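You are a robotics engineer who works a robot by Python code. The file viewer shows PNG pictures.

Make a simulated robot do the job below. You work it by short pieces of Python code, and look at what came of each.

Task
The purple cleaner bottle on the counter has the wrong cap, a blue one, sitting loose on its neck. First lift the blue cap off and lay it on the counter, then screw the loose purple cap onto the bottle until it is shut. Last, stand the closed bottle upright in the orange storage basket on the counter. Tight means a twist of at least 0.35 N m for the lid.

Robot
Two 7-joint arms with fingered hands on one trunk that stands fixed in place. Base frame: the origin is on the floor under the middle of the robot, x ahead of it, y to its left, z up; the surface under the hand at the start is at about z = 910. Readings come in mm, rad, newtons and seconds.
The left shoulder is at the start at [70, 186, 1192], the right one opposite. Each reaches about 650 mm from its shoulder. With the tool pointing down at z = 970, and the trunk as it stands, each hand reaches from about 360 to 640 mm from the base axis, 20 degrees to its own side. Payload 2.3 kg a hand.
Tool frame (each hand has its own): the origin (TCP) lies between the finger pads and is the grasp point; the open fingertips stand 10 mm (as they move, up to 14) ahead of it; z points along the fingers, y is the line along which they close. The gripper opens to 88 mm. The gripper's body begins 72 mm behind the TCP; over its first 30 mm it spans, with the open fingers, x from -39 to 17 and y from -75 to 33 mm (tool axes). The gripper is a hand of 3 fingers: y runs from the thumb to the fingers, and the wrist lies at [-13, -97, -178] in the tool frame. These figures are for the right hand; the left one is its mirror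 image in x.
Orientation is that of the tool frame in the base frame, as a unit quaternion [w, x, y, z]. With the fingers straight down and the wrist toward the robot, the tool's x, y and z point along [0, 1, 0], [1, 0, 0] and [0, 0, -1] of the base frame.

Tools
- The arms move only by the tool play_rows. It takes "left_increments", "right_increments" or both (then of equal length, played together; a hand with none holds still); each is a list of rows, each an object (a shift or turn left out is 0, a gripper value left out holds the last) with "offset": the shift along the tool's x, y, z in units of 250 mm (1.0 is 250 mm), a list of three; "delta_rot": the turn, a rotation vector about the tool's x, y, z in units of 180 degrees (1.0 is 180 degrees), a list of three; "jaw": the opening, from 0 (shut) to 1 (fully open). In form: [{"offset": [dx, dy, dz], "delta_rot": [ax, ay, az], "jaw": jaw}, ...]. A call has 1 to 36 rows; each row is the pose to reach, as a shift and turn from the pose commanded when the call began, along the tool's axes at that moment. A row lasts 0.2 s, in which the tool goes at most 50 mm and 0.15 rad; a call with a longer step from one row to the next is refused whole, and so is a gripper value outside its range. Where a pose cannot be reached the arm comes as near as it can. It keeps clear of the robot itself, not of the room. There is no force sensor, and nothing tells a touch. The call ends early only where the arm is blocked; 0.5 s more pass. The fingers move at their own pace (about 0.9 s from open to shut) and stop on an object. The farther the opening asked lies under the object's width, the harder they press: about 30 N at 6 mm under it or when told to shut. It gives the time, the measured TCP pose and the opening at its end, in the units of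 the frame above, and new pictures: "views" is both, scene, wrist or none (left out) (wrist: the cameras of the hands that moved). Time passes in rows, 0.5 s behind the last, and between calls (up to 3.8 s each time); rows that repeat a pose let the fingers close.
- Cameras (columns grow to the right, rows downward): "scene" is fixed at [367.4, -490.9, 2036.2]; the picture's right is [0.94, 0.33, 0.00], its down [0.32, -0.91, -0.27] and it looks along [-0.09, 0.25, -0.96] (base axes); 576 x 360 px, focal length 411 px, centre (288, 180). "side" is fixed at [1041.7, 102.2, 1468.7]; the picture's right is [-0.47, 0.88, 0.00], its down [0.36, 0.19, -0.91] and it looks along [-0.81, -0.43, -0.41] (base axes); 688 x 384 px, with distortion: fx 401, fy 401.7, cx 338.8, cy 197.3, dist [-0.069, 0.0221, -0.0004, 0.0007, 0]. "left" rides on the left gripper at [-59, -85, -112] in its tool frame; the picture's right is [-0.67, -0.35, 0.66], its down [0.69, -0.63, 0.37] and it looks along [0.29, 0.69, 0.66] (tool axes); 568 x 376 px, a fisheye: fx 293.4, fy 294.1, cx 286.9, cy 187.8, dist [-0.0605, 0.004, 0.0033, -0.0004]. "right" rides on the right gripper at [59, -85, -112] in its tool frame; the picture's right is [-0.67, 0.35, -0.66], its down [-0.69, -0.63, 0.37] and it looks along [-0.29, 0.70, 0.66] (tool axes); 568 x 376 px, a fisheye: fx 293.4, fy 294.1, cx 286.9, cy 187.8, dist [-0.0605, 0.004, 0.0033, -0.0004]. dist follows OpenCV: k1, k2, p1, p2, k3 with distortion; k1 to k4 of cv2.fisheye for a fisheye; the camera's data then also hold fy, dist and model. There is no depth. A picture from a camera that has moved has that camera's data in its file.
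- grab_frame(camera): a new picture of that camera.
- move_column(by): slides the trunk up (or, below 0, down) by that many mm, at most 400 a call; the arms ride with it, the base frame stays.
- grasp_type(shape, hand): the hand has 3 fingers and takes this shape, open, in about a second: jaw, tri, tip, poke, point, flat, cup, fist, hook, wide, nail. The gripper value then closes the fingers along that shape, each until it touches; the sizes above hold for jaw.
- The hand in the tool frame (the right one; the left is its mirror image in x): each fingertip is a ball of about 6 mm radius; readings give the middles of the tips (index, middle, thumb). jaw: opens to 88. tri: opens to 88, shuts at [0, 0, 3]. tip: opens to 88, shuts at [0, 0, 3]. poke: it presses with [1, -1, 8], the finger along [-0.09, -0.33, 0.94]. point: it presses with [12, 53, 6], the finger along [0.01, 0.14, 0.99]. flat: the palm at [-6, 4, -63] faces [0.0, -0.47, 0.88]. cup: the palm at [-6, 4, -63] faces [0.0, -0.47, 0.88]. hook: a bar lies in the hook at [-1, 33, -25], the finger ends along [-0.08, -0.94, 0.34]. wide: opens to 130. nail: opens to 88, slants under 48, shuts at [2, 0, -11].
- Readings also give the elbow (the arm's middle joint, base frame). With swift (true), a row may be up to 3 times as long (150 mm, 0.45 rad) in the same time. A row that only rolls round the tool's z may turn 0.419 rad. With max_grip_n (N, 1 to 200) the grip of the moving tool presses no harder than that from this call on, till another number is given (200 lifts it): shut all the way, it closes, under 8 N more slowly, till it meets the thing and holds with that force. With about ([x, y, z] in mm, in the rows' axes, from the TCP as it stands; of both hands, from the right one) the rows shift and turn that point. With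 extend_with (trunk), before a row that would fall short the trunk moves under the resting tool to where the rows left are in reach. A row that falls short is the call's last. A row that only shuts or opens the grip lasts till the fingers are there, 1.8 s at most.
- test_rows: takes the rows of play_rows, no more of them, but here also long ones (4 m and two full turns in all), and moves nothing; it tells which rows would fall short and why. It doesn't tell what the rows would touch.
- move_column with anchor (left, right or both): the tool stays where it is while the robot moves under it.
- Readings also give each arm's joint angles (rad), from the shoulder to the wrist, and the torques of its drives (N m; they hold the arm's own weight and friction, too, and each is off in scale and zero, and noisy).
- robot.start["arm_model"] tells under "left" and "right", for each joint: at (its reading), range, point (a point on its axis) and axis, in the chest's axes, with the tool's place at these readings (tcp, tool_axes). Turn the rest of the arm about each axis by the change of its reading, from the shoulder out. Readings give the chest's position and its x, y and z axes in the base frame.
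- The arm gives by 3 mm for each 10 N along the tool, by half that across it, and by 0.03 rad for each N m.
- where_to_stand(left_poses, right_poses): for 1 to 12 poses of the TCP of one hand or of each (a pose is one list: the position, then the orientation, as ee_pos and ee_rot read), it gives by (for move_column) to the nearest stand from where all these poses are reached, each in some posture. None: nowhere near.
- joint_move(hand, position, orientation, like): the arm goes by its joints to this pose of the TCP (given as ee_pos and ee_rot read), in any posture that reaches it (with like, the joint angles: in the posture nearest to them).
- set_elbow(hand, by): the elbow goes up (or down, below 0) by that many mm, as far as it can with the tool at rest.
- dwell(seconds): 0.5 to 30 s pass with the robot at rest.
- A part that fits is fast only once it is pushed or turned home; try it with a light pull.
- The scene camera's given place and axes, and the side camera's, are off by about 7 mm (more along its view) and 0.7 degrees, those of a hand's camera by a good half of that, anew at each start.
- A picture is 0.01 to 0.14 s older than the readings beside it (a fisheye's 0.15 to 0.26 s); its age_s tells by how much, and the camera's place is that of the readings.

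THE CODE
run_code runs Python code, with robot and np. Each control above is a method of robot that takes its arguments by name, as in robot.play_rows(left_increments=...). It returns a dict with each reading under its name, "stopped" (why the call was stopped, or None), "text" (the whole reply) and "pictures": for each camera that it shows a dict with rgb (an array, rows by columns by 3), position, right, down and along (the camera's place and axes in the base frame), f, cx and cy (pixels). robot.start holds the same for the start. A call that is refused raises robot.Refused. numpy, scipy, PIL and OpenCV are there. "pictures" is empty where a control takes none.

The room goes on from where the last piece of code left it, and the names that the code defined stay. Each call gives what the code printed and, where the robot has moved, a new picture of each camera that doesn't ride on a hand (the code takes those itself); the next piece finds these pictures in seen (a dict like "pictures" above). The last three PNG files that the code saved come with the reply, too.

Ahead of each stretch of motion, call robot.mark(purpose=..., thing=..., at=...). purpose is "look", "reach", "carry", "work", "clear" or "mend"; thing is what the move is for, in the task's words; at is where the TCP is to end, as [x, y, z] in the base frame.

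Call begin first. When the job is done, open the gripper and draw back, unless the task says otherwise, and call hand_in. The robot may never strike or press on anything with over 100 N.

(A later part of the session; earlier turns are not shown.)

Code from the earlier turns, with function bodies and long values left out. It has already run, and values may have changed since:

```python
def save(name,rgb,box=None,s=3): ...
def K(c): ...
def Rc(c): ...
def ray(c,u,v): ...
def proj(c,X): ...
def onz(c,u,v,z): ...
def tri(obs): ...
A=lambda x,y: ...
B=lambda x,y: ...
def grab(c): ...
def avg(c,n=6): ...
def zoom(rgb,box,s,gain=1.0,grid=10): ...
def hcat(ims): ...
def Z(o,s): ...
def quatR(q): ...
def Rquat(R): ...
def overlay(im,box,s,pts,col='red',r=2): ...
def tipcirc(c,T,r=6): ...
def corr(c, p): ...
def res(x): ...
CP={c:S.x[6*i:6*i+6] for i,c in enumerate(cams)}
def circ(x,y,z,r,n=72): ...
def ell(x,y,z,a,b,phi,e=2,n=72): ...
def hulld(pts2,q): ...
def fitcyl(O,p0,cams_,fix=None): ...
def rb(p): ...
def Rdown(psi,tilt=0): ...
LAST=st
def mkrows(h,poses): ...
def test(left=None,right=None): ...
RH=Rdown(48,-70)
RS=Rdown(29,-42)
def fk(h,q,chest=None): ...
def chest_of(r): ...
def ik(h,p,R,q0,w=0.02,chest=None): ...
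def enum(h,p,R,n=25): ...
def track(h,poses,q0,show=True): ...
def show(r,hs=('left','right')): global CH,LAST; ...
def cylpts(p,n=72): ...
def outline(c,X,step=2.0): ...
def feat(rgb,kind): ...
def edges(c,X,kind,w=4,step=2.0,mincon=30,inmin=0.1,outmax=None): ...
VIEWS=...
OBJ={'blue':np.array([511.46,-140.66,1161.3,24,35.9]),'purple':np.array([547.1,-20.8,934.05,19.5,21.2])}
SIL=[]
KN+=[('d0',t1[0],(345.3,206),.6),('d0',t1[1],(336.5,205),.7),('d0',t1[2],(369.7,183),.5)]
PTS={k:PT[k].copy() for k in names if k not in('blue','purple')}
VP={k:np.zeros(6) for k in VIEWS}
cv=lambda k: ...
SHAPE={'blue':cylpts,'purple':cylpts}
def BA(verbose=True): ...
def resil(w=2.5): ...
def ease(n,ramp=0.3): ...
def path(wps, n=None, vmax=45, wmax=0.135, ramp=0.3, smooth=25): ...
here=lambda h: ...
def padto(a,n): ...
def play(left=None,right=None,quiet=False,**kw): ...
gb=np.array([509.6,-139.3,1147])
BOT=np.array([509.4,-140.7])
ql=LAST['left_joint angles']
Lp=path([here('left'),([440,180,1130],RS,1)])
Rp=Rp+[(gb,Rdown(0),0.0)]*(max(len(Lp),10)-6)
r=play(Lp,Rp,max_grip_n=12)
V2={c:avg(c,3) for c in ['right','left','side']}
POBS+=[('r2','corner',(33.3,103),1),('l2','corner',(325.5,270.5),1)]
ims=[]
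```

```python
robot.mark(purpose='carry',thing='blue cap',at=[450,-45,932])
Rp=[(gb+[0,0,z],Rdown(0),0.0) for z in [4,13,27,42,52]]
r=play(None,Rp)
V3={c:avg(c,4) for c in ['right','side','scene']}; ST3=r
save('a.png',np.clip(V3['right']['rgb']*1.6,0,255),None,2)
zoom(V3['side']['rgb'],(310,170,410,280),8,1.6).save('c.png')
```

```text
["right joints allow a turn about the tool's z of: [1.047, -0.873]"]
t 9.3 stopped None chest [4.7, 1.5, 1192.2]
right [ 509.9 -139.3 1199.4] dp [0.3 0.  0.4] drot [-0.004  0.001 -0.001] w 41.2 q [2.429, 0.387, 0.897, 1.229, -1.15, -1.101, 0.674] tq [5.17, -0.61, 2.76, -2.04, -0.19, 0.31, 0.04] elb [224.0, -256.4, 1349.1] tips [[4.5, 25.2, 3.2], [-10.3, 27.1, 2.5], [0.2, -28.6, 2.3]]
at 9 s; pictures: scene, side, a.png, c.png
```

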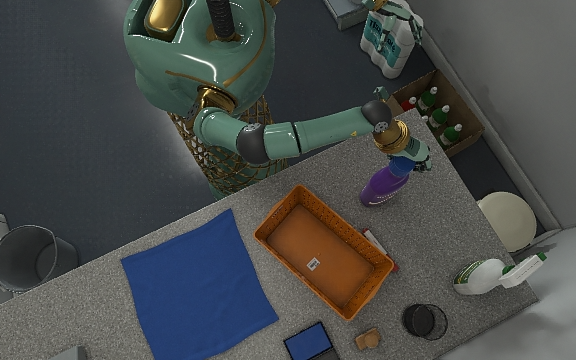

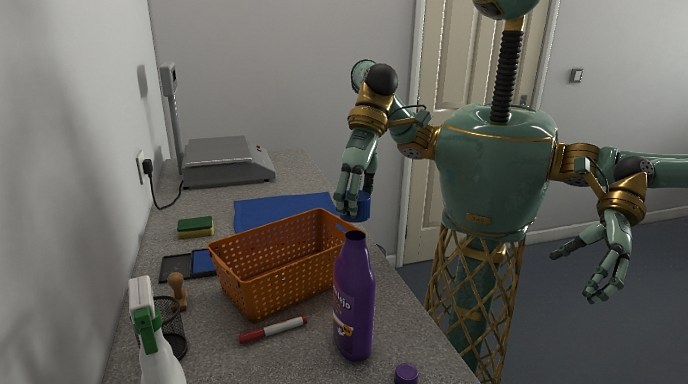

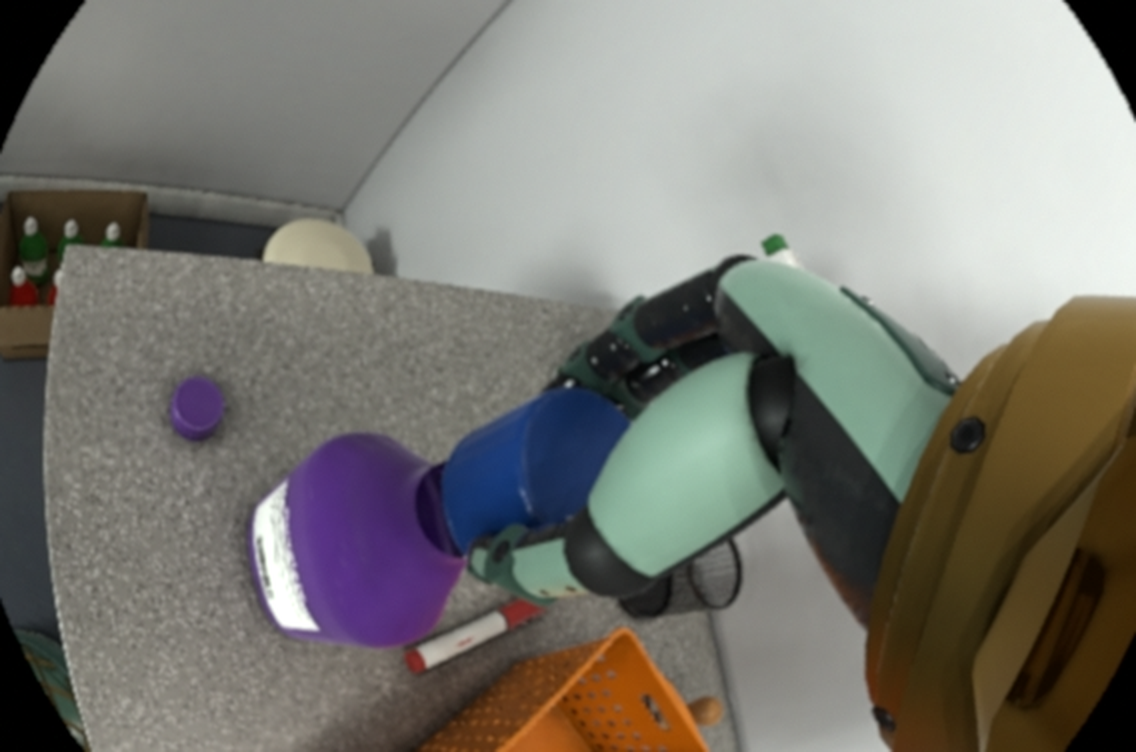

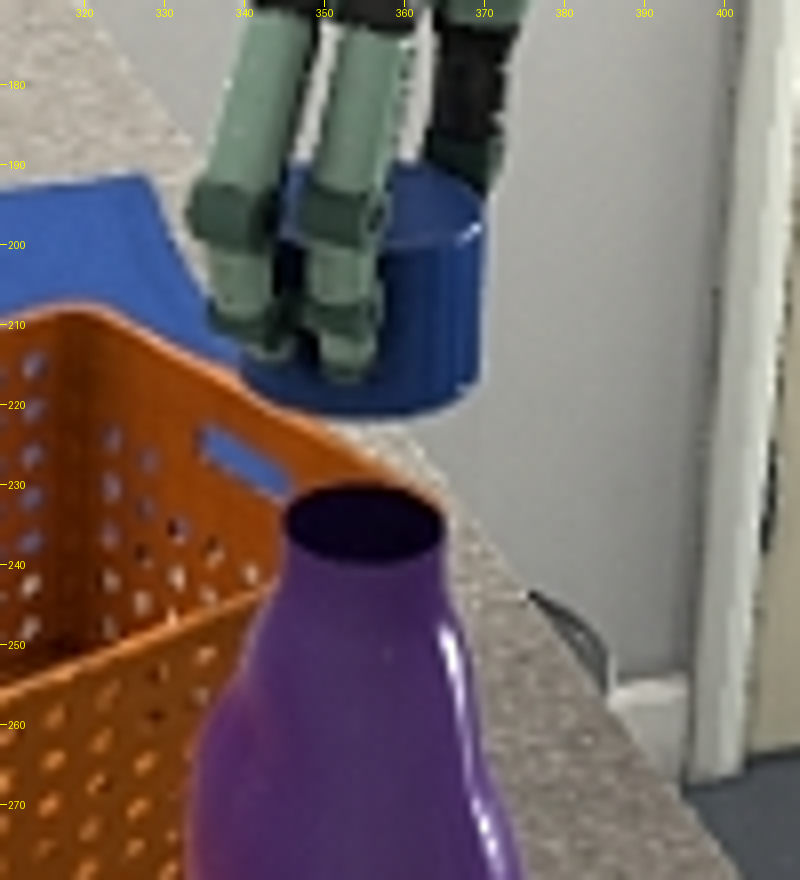

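```python
lay=np.array([450,-45,931.7])
Rp=path([here('right'),([452,-48,1185],Rdown(0),0),(lay+[0,0,8],Rdown(0),0)],smooth=45,ramp=.25)+[(lay+[0,0,2.5],Rdown(0),0),(lay,Rdown(0),0)]
print([p[0].round(0).tolist() for p in Rp])
t=robot.test_rows(right_increments=mkrows('right',Rp));print(t['text'])
if t['text'].startswith('every'):
    r=play(None,Rp)
    V4={c:avg(c,4) for c in ['right','left','side','scene']}; ST4=r
    save('a.png',np.clip(V4['right']['rgb']*1.6,0,255),None,2)
    save('b.png',np.clip(V4['left']['rgb']*1.3,0,255),None,2)
    zoom(V4['side']['rgb'],(320,210,460,384),6,1.6).save('c.png')
```

```text
[[503.0, -128.0, 1197.0], [484.0, -99.0, 1193.0], [462.0, -64.0, 1186.0], [452.0, -48.0, 1160.0], [451.0, -47.0, 1117.0], [451.0, -47.0, 1073.0], [451.0, -46.0, 1030.0], [450.0, -46.0, 987.0], [450.0, -45.0, 953.0], [450.0, -45.0, 940.0], [450.0, -45.0, 934.0], [450.0, -45.0, 932.0]]
every row is in reach
right fingertips at the last pose, as now bent (base frame): [[475.0, -40.0, 929.0], [477.0, -55.0, 929.0], [421.0, -45.0, 930.0]]
["right joints allow a turn about the tool's z of: [1.396, -1.92]"]
t 12.1 stopped None chest [5.2, 1.9, 1194.3]
right [450.2 -44.9 933.7] dp [0.2 0.1 2. ] drot [-0.003  0.    -0.001] w 40.5 q [2.023, 0.021, 0.593, 1.763, -2.14, -0.705, 2.119] tq [5.53, 1.22, 2.26, -1.24, -0.15, -0.08, 0.02] elb [285.0, -176.3, 1276.6] tips [[4.7, 23.6, 3.3], [-10.3, 27.1, 2.5], [0.3, -27.8, 2.0]]
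at 12 s; pictures: scene, side, a.png, b.png, c.png
```

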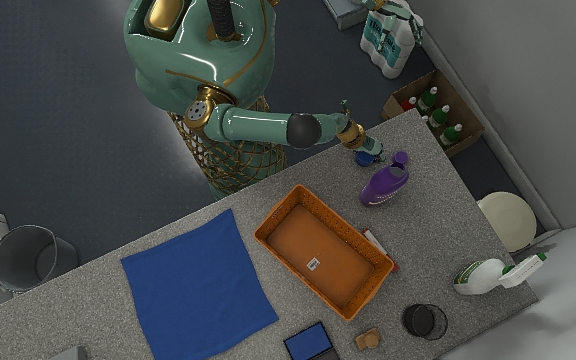

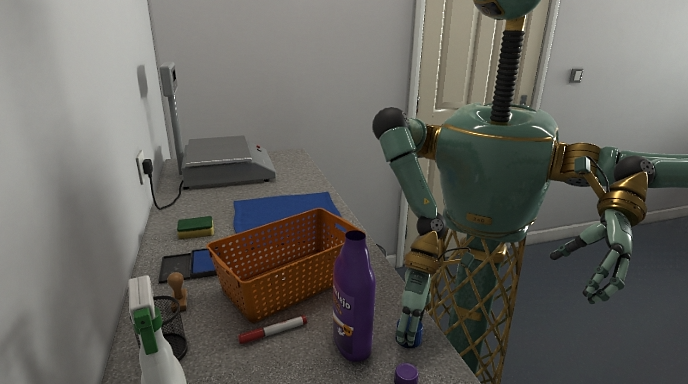

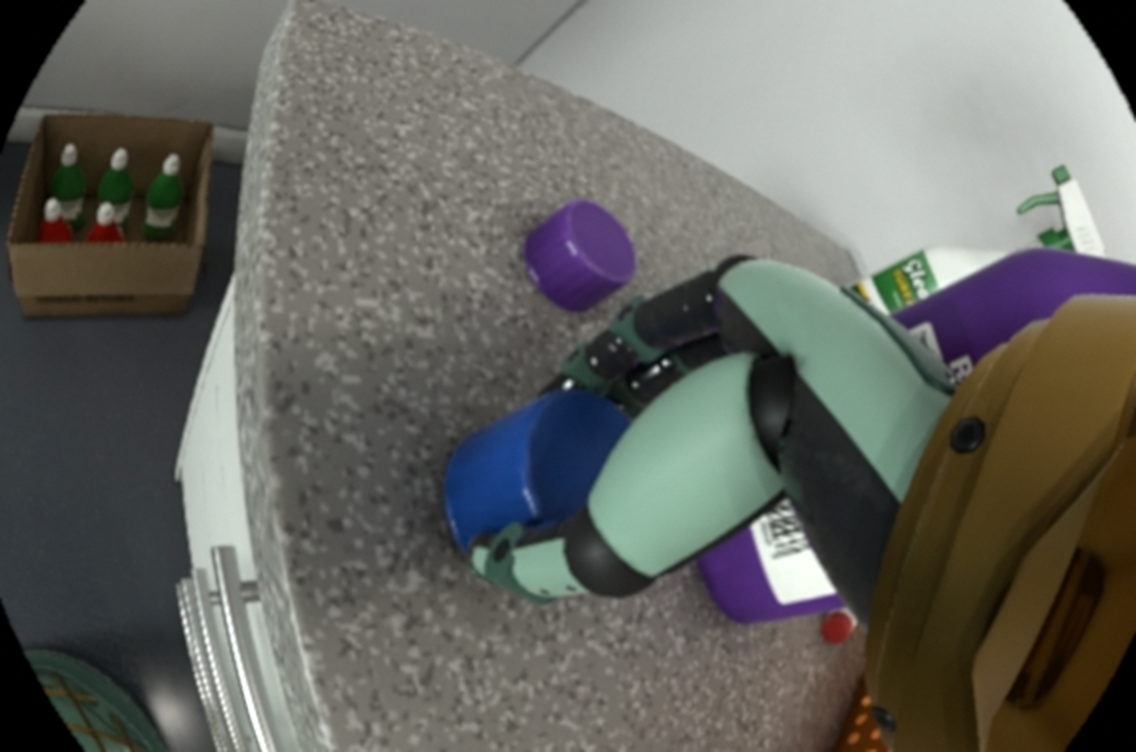

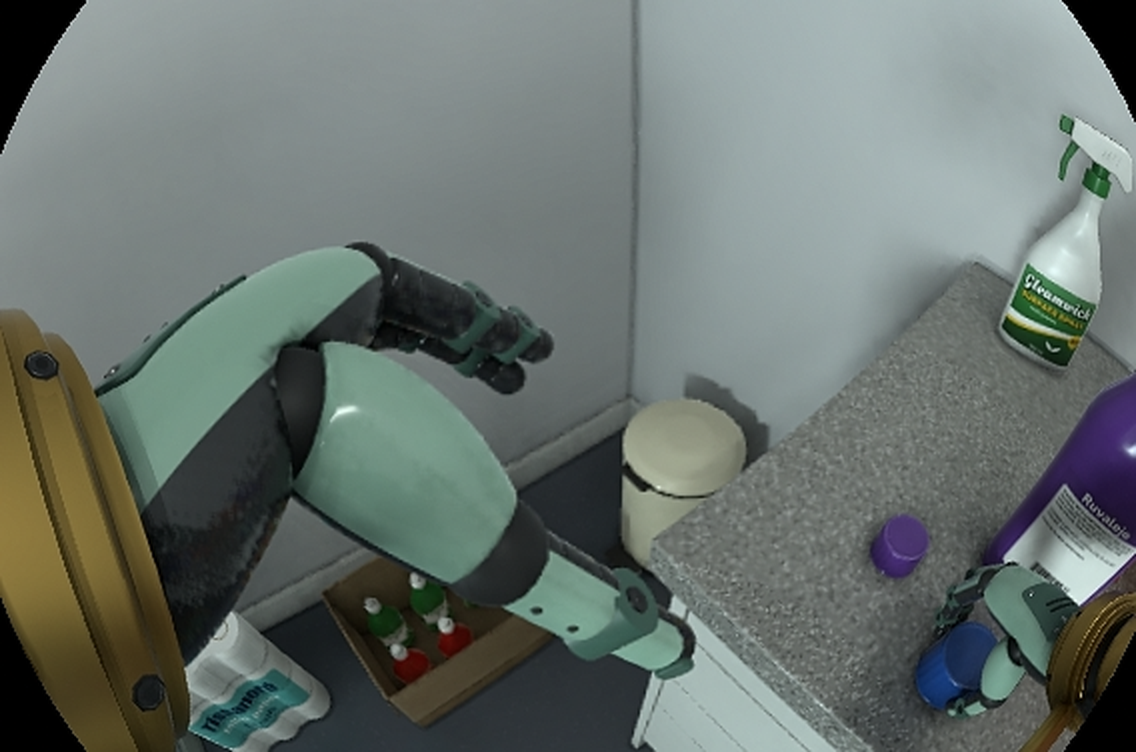

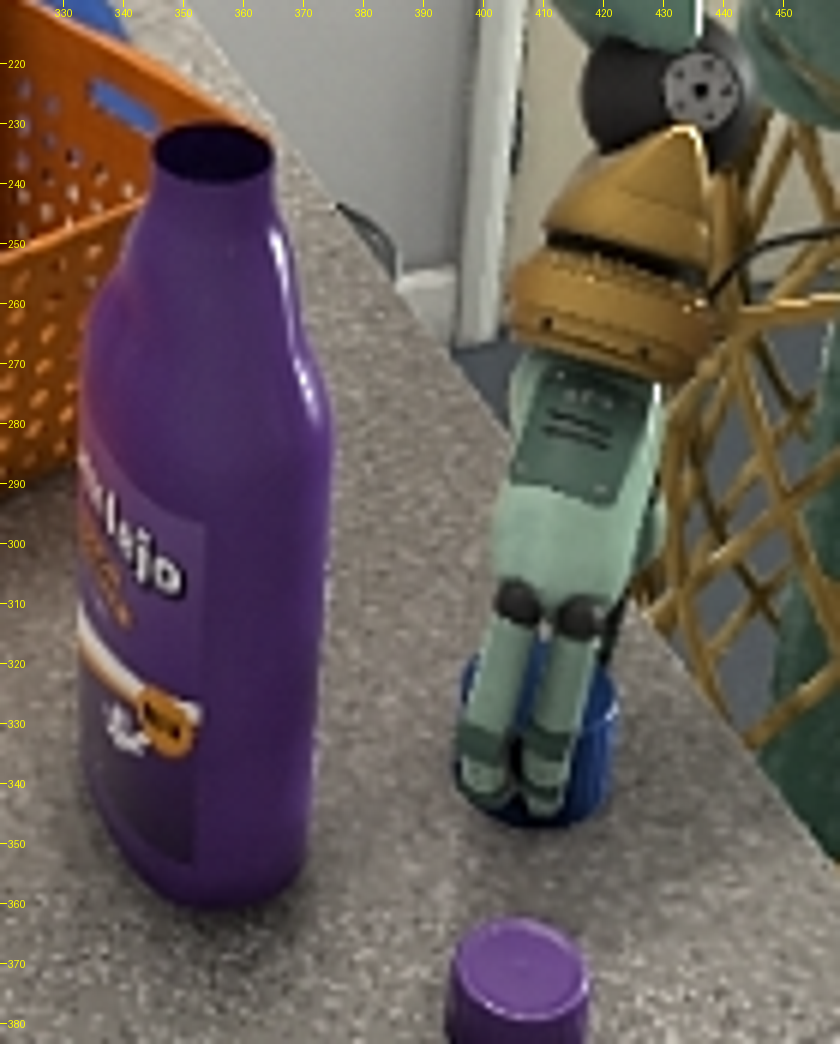

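```python
def cappts(p,n=72):
    # x,y,ztop,r,h,rtop ; chamfer 1.5
    return np.r_[circ(p[0],p[1],p[2],p[5]-1.5,n),circ(p[0],p[1],p[2]-1.5,p[5],n),circ(p[0],p[1],p[2]-p[4],p[3],n)]
SHAPE['purple']=cappts;OBJ['purple']=np.r_[OBJ['purple'][:5],OBJ['purple'][3]]
VIEWS['r4']=('right',V4['right'])
e=edges(cv('r4'),cappts(OBJ['purple']),'purple',w=6,outmax=.04,inmin=.08);SIL.append(('r4','purple',e));print(len(e))
BA(False);resil(2.5);BA()
for k,o,e in SIL:
    d=hulld(proj(cv(k),SHAPE[o](OBJ[o])),e);print(k,o,len(e),d.mean().round(2),d.std().round(2))
print(VP,PTS['corner'])
ims=[]
for k in ['r4']:
    q=proj(cv(k),cappts(OBJ['purple']));bx=(int(q[:,0].min()-8),int(q[:,1].min()-8),int(q[:,0].max()+8),int(q[:,1].max()+8))
    im=zoom(VIEWS[k][1]['rgb'],bx,10,2);overlay(im,bx,10,q,'red',1);ims.append(im)
ims.append(zoom(V4['scene']['rgb'],(345,140,420,215),9,1.7))
hcat(ims).save('a.png')
```

```text
84
cost 86.99474909868157
c scene [ 1.749 -3.321  7.215  0.008  0.001  0.008] +- [2.458 2.749 2.382 0.003 0.003 0.003]
c side [ 5.87  -0.856 10.748  0.001  0.001 -0.014] +- [2.03  1.936 1.738 0.003 0.003 0.002]
c left [ 1.82   2.662  6.427 -0.004  0.009  0.005] +- [0.776 0.781 0.977 0.003 0.003 0.003]
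c right [ 3.926  2.47  -8.01  -0.001  0.006  0.003] +- [0.617 0.705 0.821 0.003 0.002 0.002]
p stick [ 399.842 -380.3    912.812] +- [1.426 0.977 2.147]
p pen1 [ 509.583 -252.876  921.039] +- [1.409 1.101 1.535]
p cloth [ 357.857 -541.153  914.791] +- [2.046 2.224 3.542]
o blue [ 509.63  -140.727 1160.701   23.721   35.786] +- [0.742 0.508 0.531 0.118 0.702]
o purple [545.357 -21.141 934.778  19.459  23.397  18.685] +- [1.052 0.722 0.842 0.191 0.428 0.179]
cost 84.67052243797644
s0 blue 23 -0.03 0.53
s0 purple 5 -0.08 0.2
d0 blue 45 0.1 0.32
d0 purple 26 -0.08 0.43
l0 blue 49 0.1 0.24
l0 purple 34 0.12 0.27
r0 blue 48 -0.19 0.19
r0 purple 30 -0.08 0.19
r1 blue 80 0.02 0.4
r1 purple 42 -0.0 0.3
r2 purple 51 0.01 0.31
l2 purple 47 0.13 0.39
r4 purple 85 -0.12 0.63
{'s0': array([0., 0., 0., 0., 0., 0.]), 'd0': array([0., 0., 0., 0., 0., 0.]), 'l0': array([ 0.036, -0.116,  0.074,  0.   ,  0.   , -0.   ]), 'r0': array([-0.345,  0.991, -0.483, -0.001, -0.001,  0.   ]), 'r1': array([ 0.739, -0.287,  0.471,  0.   ,  0.001,  0.   ]), 'r2': array([ 0.052, -0.037,  0.094,  0.   ,  0.   , -0.   ]), 'l2': array([ 0.029,  0.209, -0.005, -0.001,  0.   ,  0.   ]), 'r4': array([-0.16 , -0.22 , -0.165,  0.   , -0.   , -0.   ])} [551.466 155.105 909.572]
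at 12 s; pictures: a.png
```

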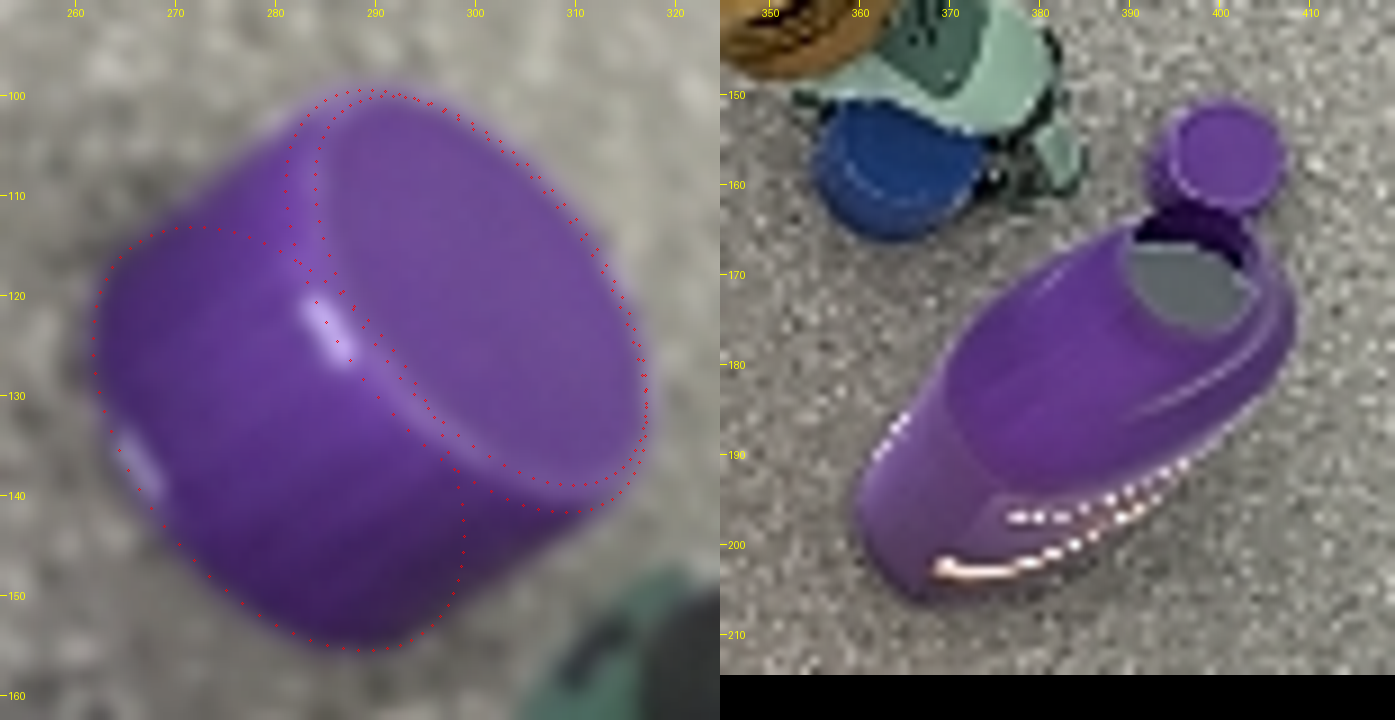

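```python
robot.mark(purpose='clear',thing='blue cap',at=[452,-45,965])
R0=Rdown(0)
r=play(None,[(lay,R0,.74),(lay+[0,0,14],R0,.74),(lay+[2,0,33],R0,.74)],quiet=True)
gp=np.array([546.0,-19.6,927.3])
robot.mark(purpose='reach',thing='purple cap',at=gp.tolist())
Rp=[(np.array(p,float),R0,.70) for p in [(466,-41,969),(498,-32,971),(528,-24,967),(543,-20.3,955),(546,-19.6,940),(546,-19.6,931),gp]]
r=play(None,Rp)
V5={c:avg(c,4) for c in ['right','left','side','scene']}; ST5=r
bx=(190,150,370,330);im=zoom(V5['right']['rgb'],bx,5,2);overlay(im,bx,5,proj(corr(V5['right'],CP['right']),cappts(OBJ['purple'])),'red',1);im.save('a.png')
zoom(V5['left']['rgb'],(400,200,568,376),5,1.6).save('b.png')
```

```text
["right joints allow a turn about the tool's z of: [1.571, -1.92]"]
["right joints allow a turn about the tool's z of: [0.524, -0.349]"]
t 17.2 stopped None chest [6.5, 3.2, 1193.3]
right [546.3 -19.8 926.5] dp [ 0.3 -0.2 -0.8] drot [-0.004  0.001 -0.001] w 63.1 q [1.751, -0.131, 0.607, 0.967, -1.522, -0.593, 1.316] tq [6.59, 0.94, 1.51, -2.2, -0.18, 0.16, 0.03] elb [293.2, -144.6, 1216.0] tips [[5.2, 35.8, 4.3], [-8.6, 37.4, 2.8], [-0.2, -37.1, 2.7]]
at 17 s; pictures: scene, side, a.png, b.png
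```

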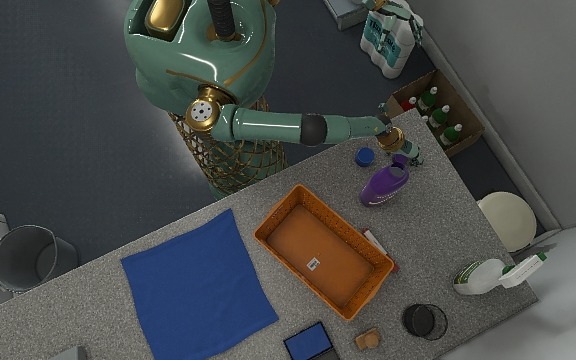

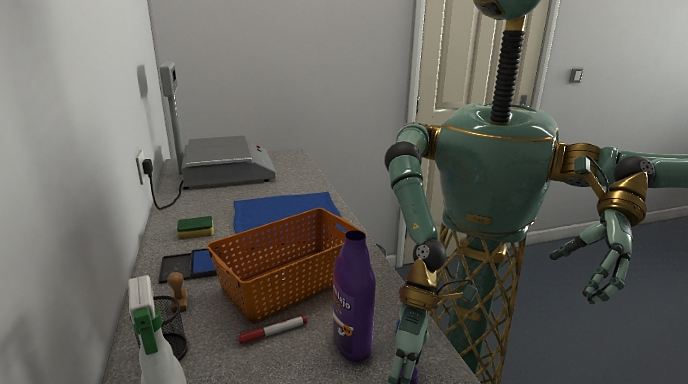

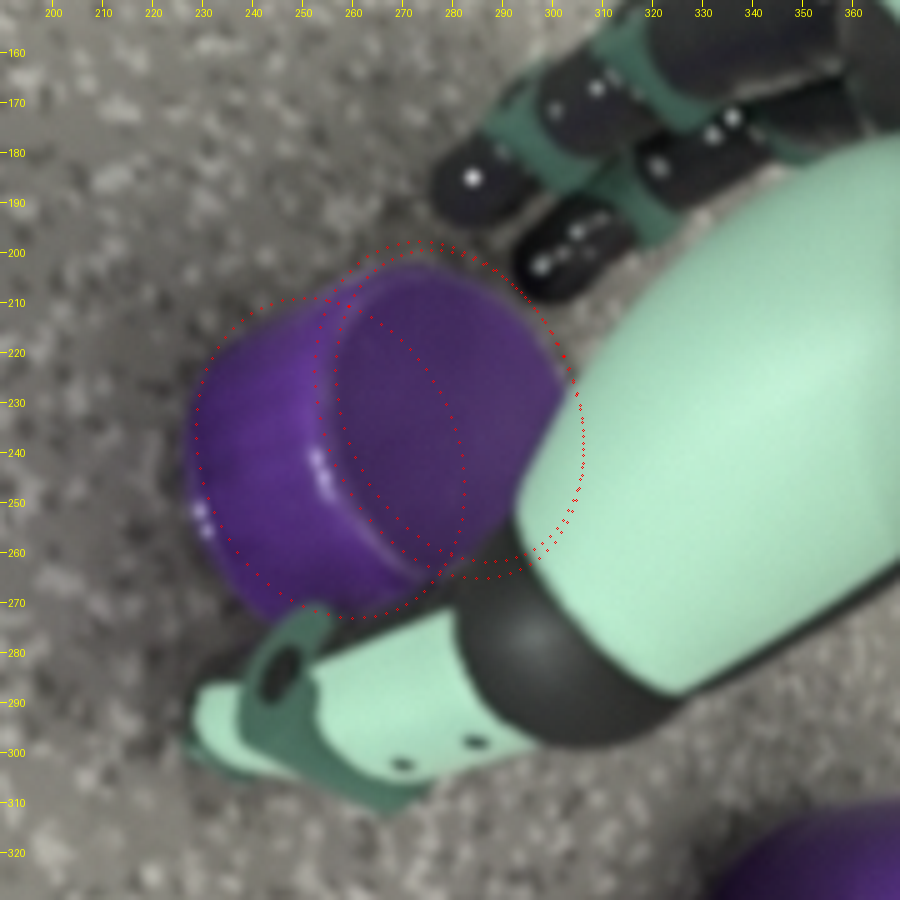

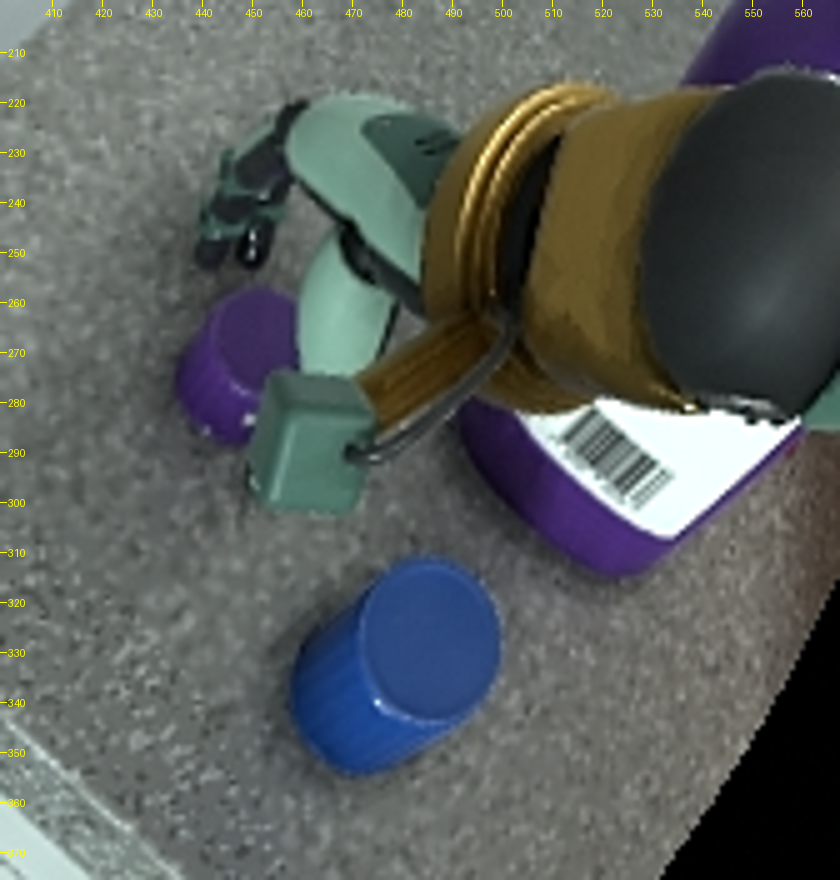

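```python
def tipsW(r,h): return np.array(r[h+'_ee_pos'])+np.array(r[h+'_fingertips'])@quatR(r[h+'_ee_rot']).T
VIEWS['r5']=('right',V5['right'])
t5=tipsW(ST5,'right');print(proj(cv('r5'),t5))
e=edges(cv('r5'),cappts(OBJ['purple']),'purple',w=7,outmax=.04,inmin=.08)
e=e[(e[:,1]<273)&~((e[:,0]>250)&(e[:,1]>226))];print(len(e))
SIL.append(('r5','purple',e));FROZEN={('r5','purple'),('s0','purple')}
KN+=[('r5',t5[0],(285.3,185.8),1),('r5',t5[1],(301,201),1)]
tl=Z((400,200),5);VIEWS['l5']=('left',V5['left']);KN+=[('l5',t5[0],tl(212,255),.7),('l5',t5[1],tl(252,254),.7)];print(proj(cv('l5'),t5),tl(212,255),tl(252,254))
BA()
print(VP)
Rt=quatR(ST5['right_ee_rot']);print('cap in tool',Rt.T@(OBJ['purple'][:3]-ST5['right_ee_pos']))
bx=(190,150,370,330);im=zoom(V5['right']['rgb'],bx,5,2);overlay(im,bx,5,proj(cv('r5'),cappts(OBJ['purple'])),'red',1);overlay(im,bx,5,e,'lime',1);overlay(im,bx,5,tipcirc(cv('r5'),t5),'yellow',1);im.save('a.png')
```

```text
[[283.567 186.67 ]
 [300.338 198.826]
 [241.179 287.067]]
71
[[442.007 251.72 ]
 [450.11  250.277]
 [453.305 295.347]] (441.9, 250.5) (449.9, 250.3)
c scene [ 3.75  -2.457  8.179  0.009 -0.002  0.009] +- [2.547 2.651 2.372 0.003 0.002 0.003]
c side [ 5.612  0.232 12.314  0.003  0.002 -0.016] +- [2.041 1.884 1.457 0.003 0.003 0.002]
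c left [ 1.371  2.291  6.232 -0.007  0.011  0.007] +- [0.754 0.782 0.943 0.002 0.002 0.002]
c right [ 4.12   2.544 -7.491 -0.003  0.002  0.002] +- [0.531 0.629 0.797 0.002 0.002 0.002]
p stick [ 398.176 -379.937  912.703] +- [1.121 0.937 2.082]
p pen1 [ 507.815 -252.613  920.508] +- [1.139 1.017 1.468]
p cloth [ 356.231 -540.684  914.749] +- [1.798 2.219 3.484]
o blue [ 508.628 -140.71  1160.206   23.683   35.732] +- [0.551 0.408 0.473 0.117 0.703]
o purple [543.343 -21.116 934.304  19.343  23.478  18.659] +- [0.724 0.478 0.712 0.156 0.383 0.148]
cost 113.24172217136585
{'s0': array([0., 0., 0., 0., 0., 0.]), 'd0': array([0., 0., 0., 0., 0., 0.]), 'l0': array([ 0.122, -0.248,  0.036,  0.001,  0.001, -0.   ]), 'r0': array([-0.094,  0.63 , -0.644, -0.001, -0.   ,  0.   ]), 'r1': array([ 0.551, -0.048,  0.386, -0.   ,  0.001,  0.   ]), 'r2': array([-0.108,  0.125, -0.005, -0.   , -0.   , -0.   ]), 'l2': array([-0.041,  0.446, -0.003, -0.001, -0.   ,  0.001]), 'r4': array([-0.342,  0.153, -0.385, -0.   , -0.   , -0.   ]), 'r5': array([ 0.183, -1.12 ,  0.507,  0.001,  0.   , -0.   ]), 'l5': array([-0.029, -0.07 ,  0.035,  0.   , -0.   , -0.   ])}
cap in tool [-1.353 -2.966 -7.794]
at 17 s; pictures: a.png
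```

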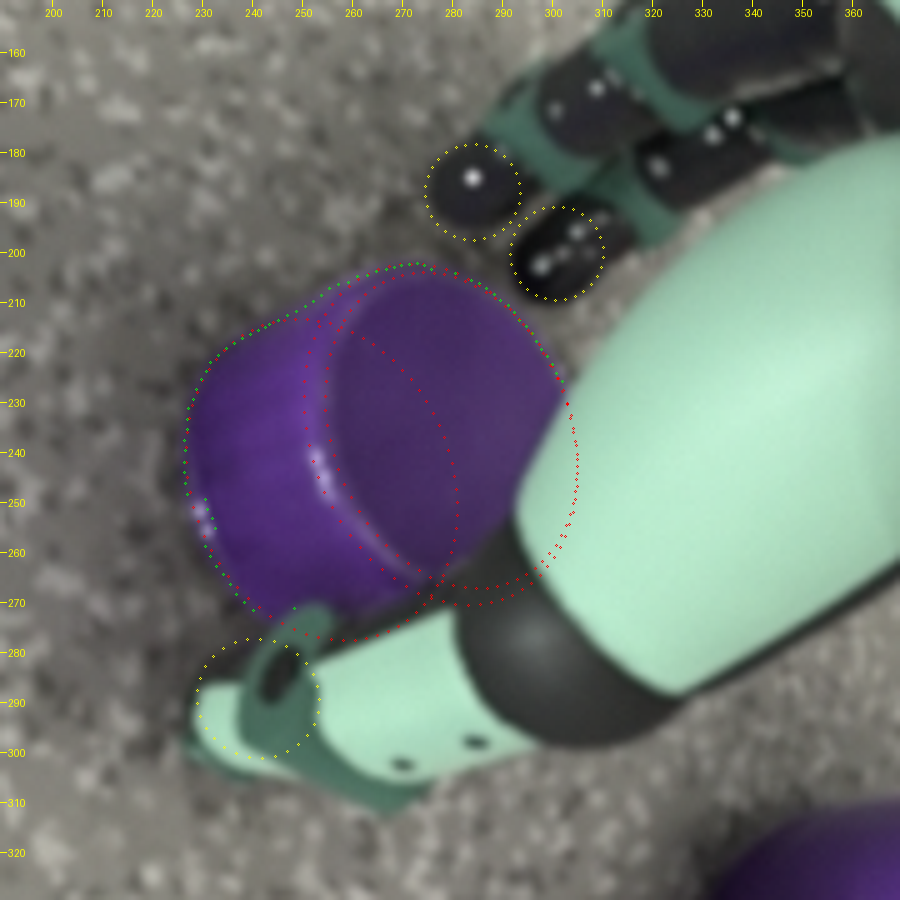

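```python
gp=gp+[-2.8,0,0]
r=play(None,[(gp,R0,.55),(gp,R0,0.0)],max_grip_n=18)
V6={c:avg(c,4) for c in ['right','left']}; ST6=r
VIEWS['r6']=('right',V6['right'])
bx=(190,150,370,330);im=zoom(V6['right']['rgb'],bx,5,2);overlay(im,bx,5,proj(cv('r6'),cappts(OBJ['purple'])),'red',1);overlay(im,bx,5,tipcirc(cv('r6'),tipsW(r,'right')),'yellow',1);im.save('a.png')
zoom(V6['left']['rgb'],(420,220,500,310),9,1.6).save('b.png')
```

```text
["right joints allow a turn about the tool's z of: [0.524, -0.349]"]
t 19.0 stopped None chest [6.4, 3.2, 1193.3]
right [542.3 -19.9 926.2] dp [-0.9 -0.3 -1.1] drot [-0.004  0.001 -0.001] w 32.3 q [1.761, -0.131, 0.599, 0.991, -1.536, -0.586, 1.346] tq [6.15, 0.4, 1.78, -2.33, -0.12, 0.12, 0.02] elb [294.9, -142.5, 1214.7] tips [[5.0, 18.0, 4.0], [-8.5, 18.7, 3.2], [-0.7, -28.1, 2.1]]
at 19 s; pictures: scene, side, a.png, b.png
```

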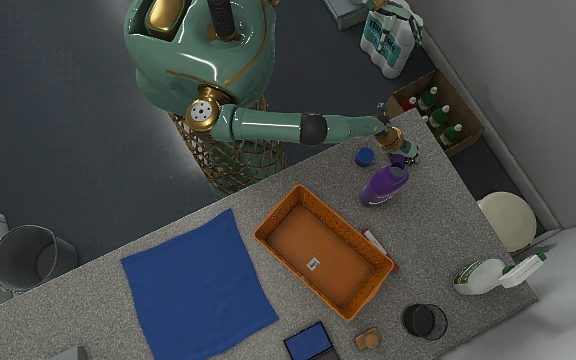

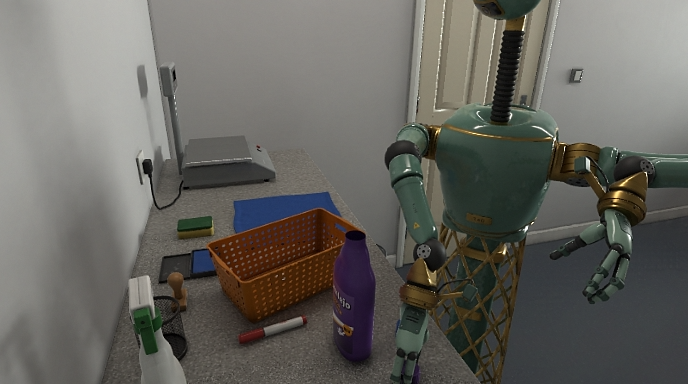

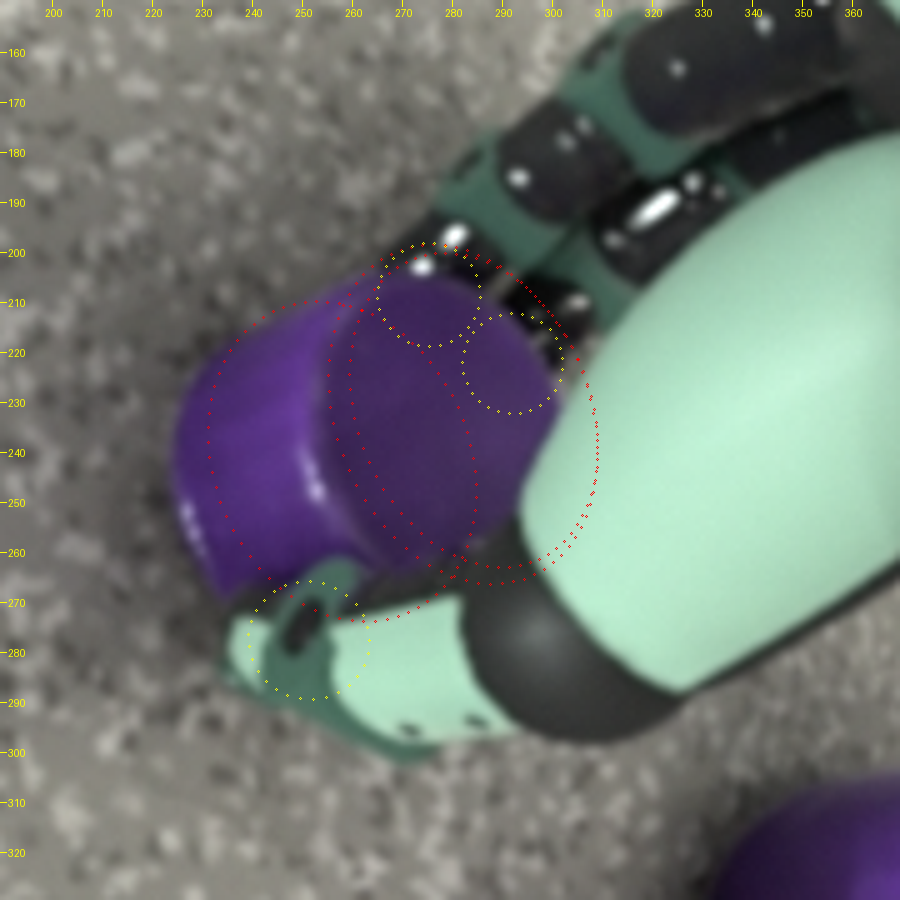

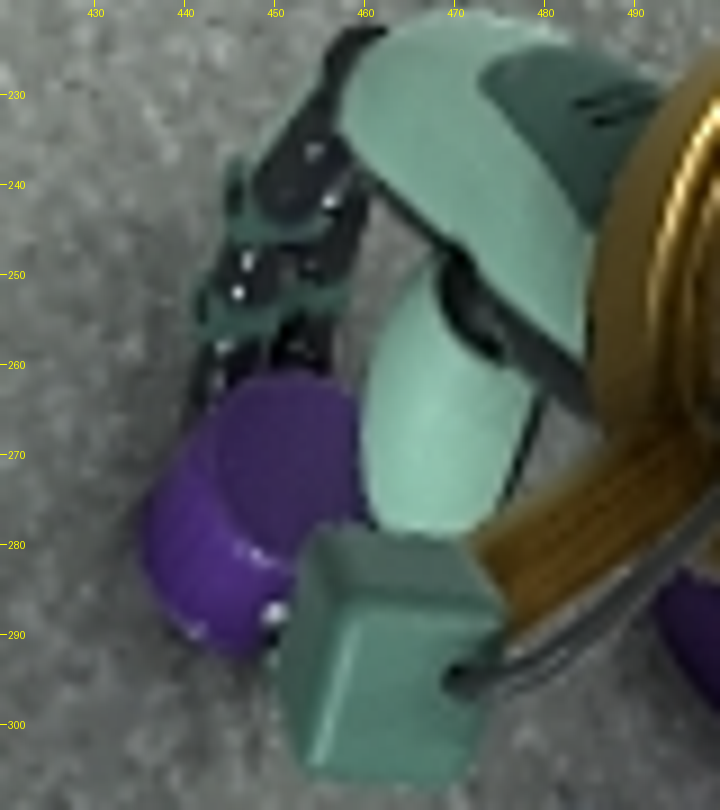

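```python
ims=[zoom(V4['side']['rgb'],(338,222,372,256),16,2.2,5),zoom(V4['scene']['rgb'],(384,156,412,184),16,1.8,5),zoom(V3['right']['rgb'],(195,220,245,290),8,3,10)]
for im,k,bx,s in zip(ims,[corr(V4['side'],CP['side']),corr(V4['scene'],CP['scene']),corr(V3['right'],CP['right'])],[(338,222,372,256),(384,156,412,184),(195,220,245,290)],[16,16,8]):
    overlay(im,bx,s,proj(k,circ(508.6,-140.7,1143,16.3,36)),'lime',1)
hcat(ims).save('a.png')
BOT=np.array([508.7,-140.6])
Rp=path([here('right'),([540,-20,1000],R0,0),([528,-30,1110],Rdown(3),0),([518,-70,1190],Rdown(25),0),([*(BOT+[1,4.5]),1182],Rdown(58),0)],smooth=40,ramp=.2)
hold=np.r_[BOT+3*RH[:2,1],1035]
Lp=path([here('left'),([442,-60,1066],RH,1),(hold,RH,1)],smooth=70,ramp=.3)
Lp=[here('left')]*5+Lp
print(len(Rp),len(Lp))
n=max(len(Rp),len(Lp))
for a,b in zip(padto(Rp,n),padto(Lp,n)):print(a[0].round(0),b[0].round(0))
t=robot.test_rows(left_increments=mkrows('left',padto(Lp,n)),right_increments=mkrows('right',padto(Rp,n)));print(t['text'])
```

```text
14 16
[543. -20. 939.] [ 440.  180. 1130.]
[541. -20. 970.] [ 440.  180. 1130.]
[ 539.  -21. 1011.] [ 440.  180. 1130.]
[ 534.  -25. 1052.] [ 440.  180. 1130.]
[ 530.  -29. 1094.] [ 440.  180. 1130.]
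[ 526.  -38. 1126.] [ 440.  171. 1128.]
[ 523.  -51. 1153.] [ 440.  145. 1121.]
[ 519.  -64. 1178.] [ 441.  108. 1111.]
[ 517.  -78. 1189.] [ 441.   68. 1100.]
[ 515.  -93. 1187.] [ 441.   28. 1089.]
[ 513. -107. 1185.] [ 442.  -13. 1079.]
[ 512. -121. 1184.] [ 446.  -51. 1068.]
[ 510. -132. 1182.] [ 464.  -84. 1056.]
[ 510. -136. 1182.] [ 488. -112. 1045.]
[ 510. -136. 1182.] [ 505. -131. 1038.]
[ 510. -136. 1182.] [ 511. -138. 1035.]
every row is in reach
left fingertips at the last pose, as now bent (base frame): [[544.0, -103.0, 1038.0], [541.0, -100.0, 1024.0], [475.0, -175.0, 1034.0]]
right fingertips at the last pose, as now bent (base frame): [[515.0, -118.0, 1178.0], [527.0, -125.0, 1179.0], [495.0, -160.0, 1180.0]]
at 19 s; pictures: scene, side, a.png
```

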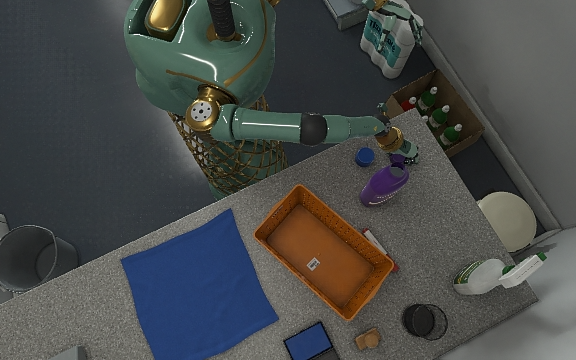

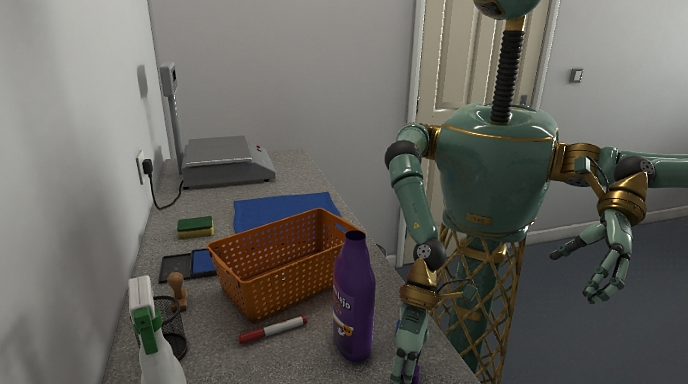

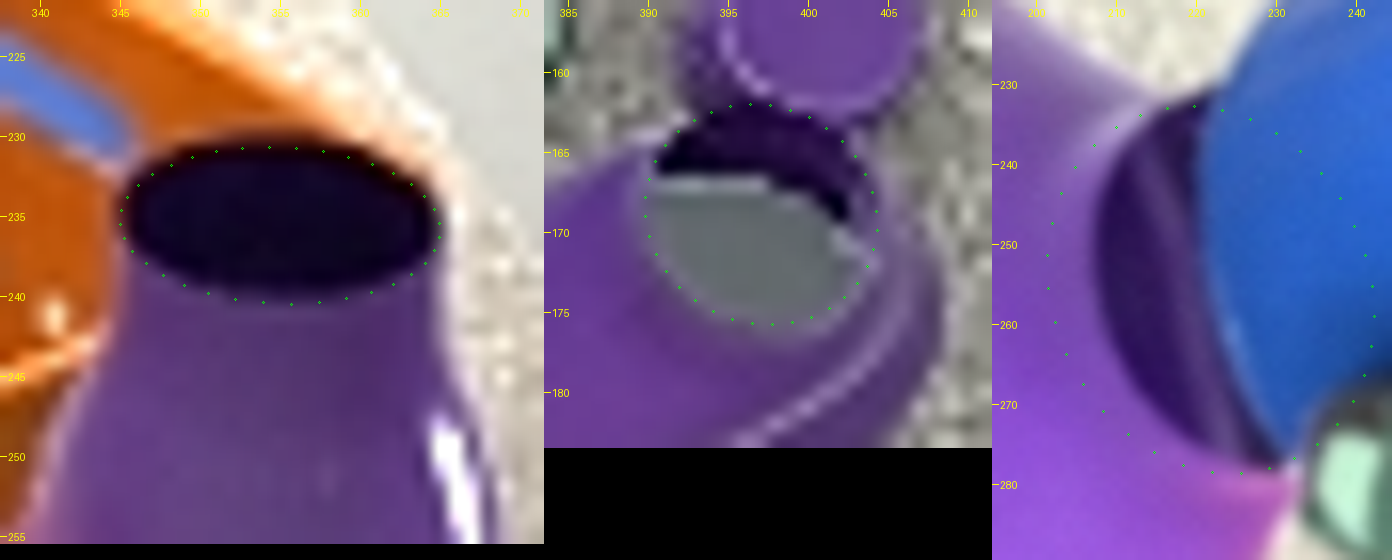

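```python
hold=np.r_[BOT+[0.8,-0.5]+2.5*RH[:2,1],1035]
Lp=path([here('left'),([432,-68,1066],RH,1),(hold,RH,1)],smooth=60,ramp=.3)
Lp=[here('left')]*4+Lp
Rp=path([here('right'),([540,-20,1000],R0,0),([528,-30,1110],Rdown(3),0),([518,-70,1192],Rdown(25),0),([511.5,-136.5,1186],Rdown(58),0)],smooth=40,ramp=.2)
n=max(len(Rp),len(Lp))
t=robot.test_rows(left_increments=mkrows('left',padto(Lp,n)),right_increments=mkrows('right',padto(Rp,n)));print(t['text'])
assert t['text'].startswith('every')
robot.mark(purpose='reach',thing='purple cleaner bottle',at=hold.tolist())
r=robot.grasp_type(shape='wide',hand='left');show(r,('left',))
robot.mark(purpose='carry',thing='purple cap',at=[511.5,-136.5,1186])
r=play(Lp,Rp)
V7={c:avg(c,4) for c in ['right','left','side']}; ST7=r
save('a.png',np.clip(V7['right']['rgb']*1.6,0,255),None,2)
save('b.png',np.clip(V7['left']['rgb']*1.4,0,255),None,2)
zoom(V7['side']['rgb'],(300,170,450,370),5,1.7).save('c.png')
```

```text
every row is in reach
left fingertips at the last pose, as now bent (base frame): [[544.0, -104.0, 1038.0], [542.0, -100.0, 1025.0], [476.0, -176.0, 1034.0]]
right fingertips at the last pose, as now bent (base frame): [[517.0, -119.0, 1182.0], [529.0, -125.0, 1183.0], [497.0, -160.0, 1184.0]]
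t 19.9 stopped None chest [6.4, 3.2, 1193.3]
left [ 435.4  180.7 1130.3] dp [-4.6  0.7  0.3] drot [ 0.003 -0.002  0.002] w 119.5 q [2.281, 1.285, 1.094, 2.267, 1.131, 0.956, -1.216] tq [3.34, -2.28, 3.13, -0.75, -0.31, -0.36, -0.03] elb [141.2, 399.8, 1240.9] tips [[-4.8, 68.0, -7.7], [9.0, 69.4, -10.3], [0.2, -70.2, -11.9]]
["left joints allow a turn about the tool's z of: [3.84, -4.538]", "right joints allow a turn about the tool's z of: [2.094, 0.0]"]
t 24.4 stopped None chest [6.1, -2.9, 1192.2]
left [ 507.8 -141.4 1032.5] dp [-3.4 -2.2 -2.5] drot [ 0.     0.001 -0.001] w 129.9 q [1.461, -0.295, 1.183, 1.225, 0.244, 1.389, 0.122] tq [5.49, -0.49, 2.55, -0.71, -0.52, 0.11, -0.08] elb [278.9, 100.1, 1161.4] tips [[-5.0, 69.7, -11.5], [8.7, 71.2, -10.7], [-0.6, -70.3, -13.3]]
right [ 509.7 -137.1 1187.4] dp [-1.8 -0.6  1.4] drot [ 0.001 -0.003 -0.001] w 27.6 q [2.058, 0.398, 1.351, 0.665, -0.85, -1.41, -0.707] tq [6.24, -0.19, 2.67, -0.71, 0.23, 0.23, 0.03] elb [269.1, -255.0, 1290.5] tips [[5.0, 18.3, 3.5], [-8.9, 19.3, 3.1], [0.7, -25.7, 2.2]]
at 24 s; pictures: scene, side, a.png, b.png, c.png
```

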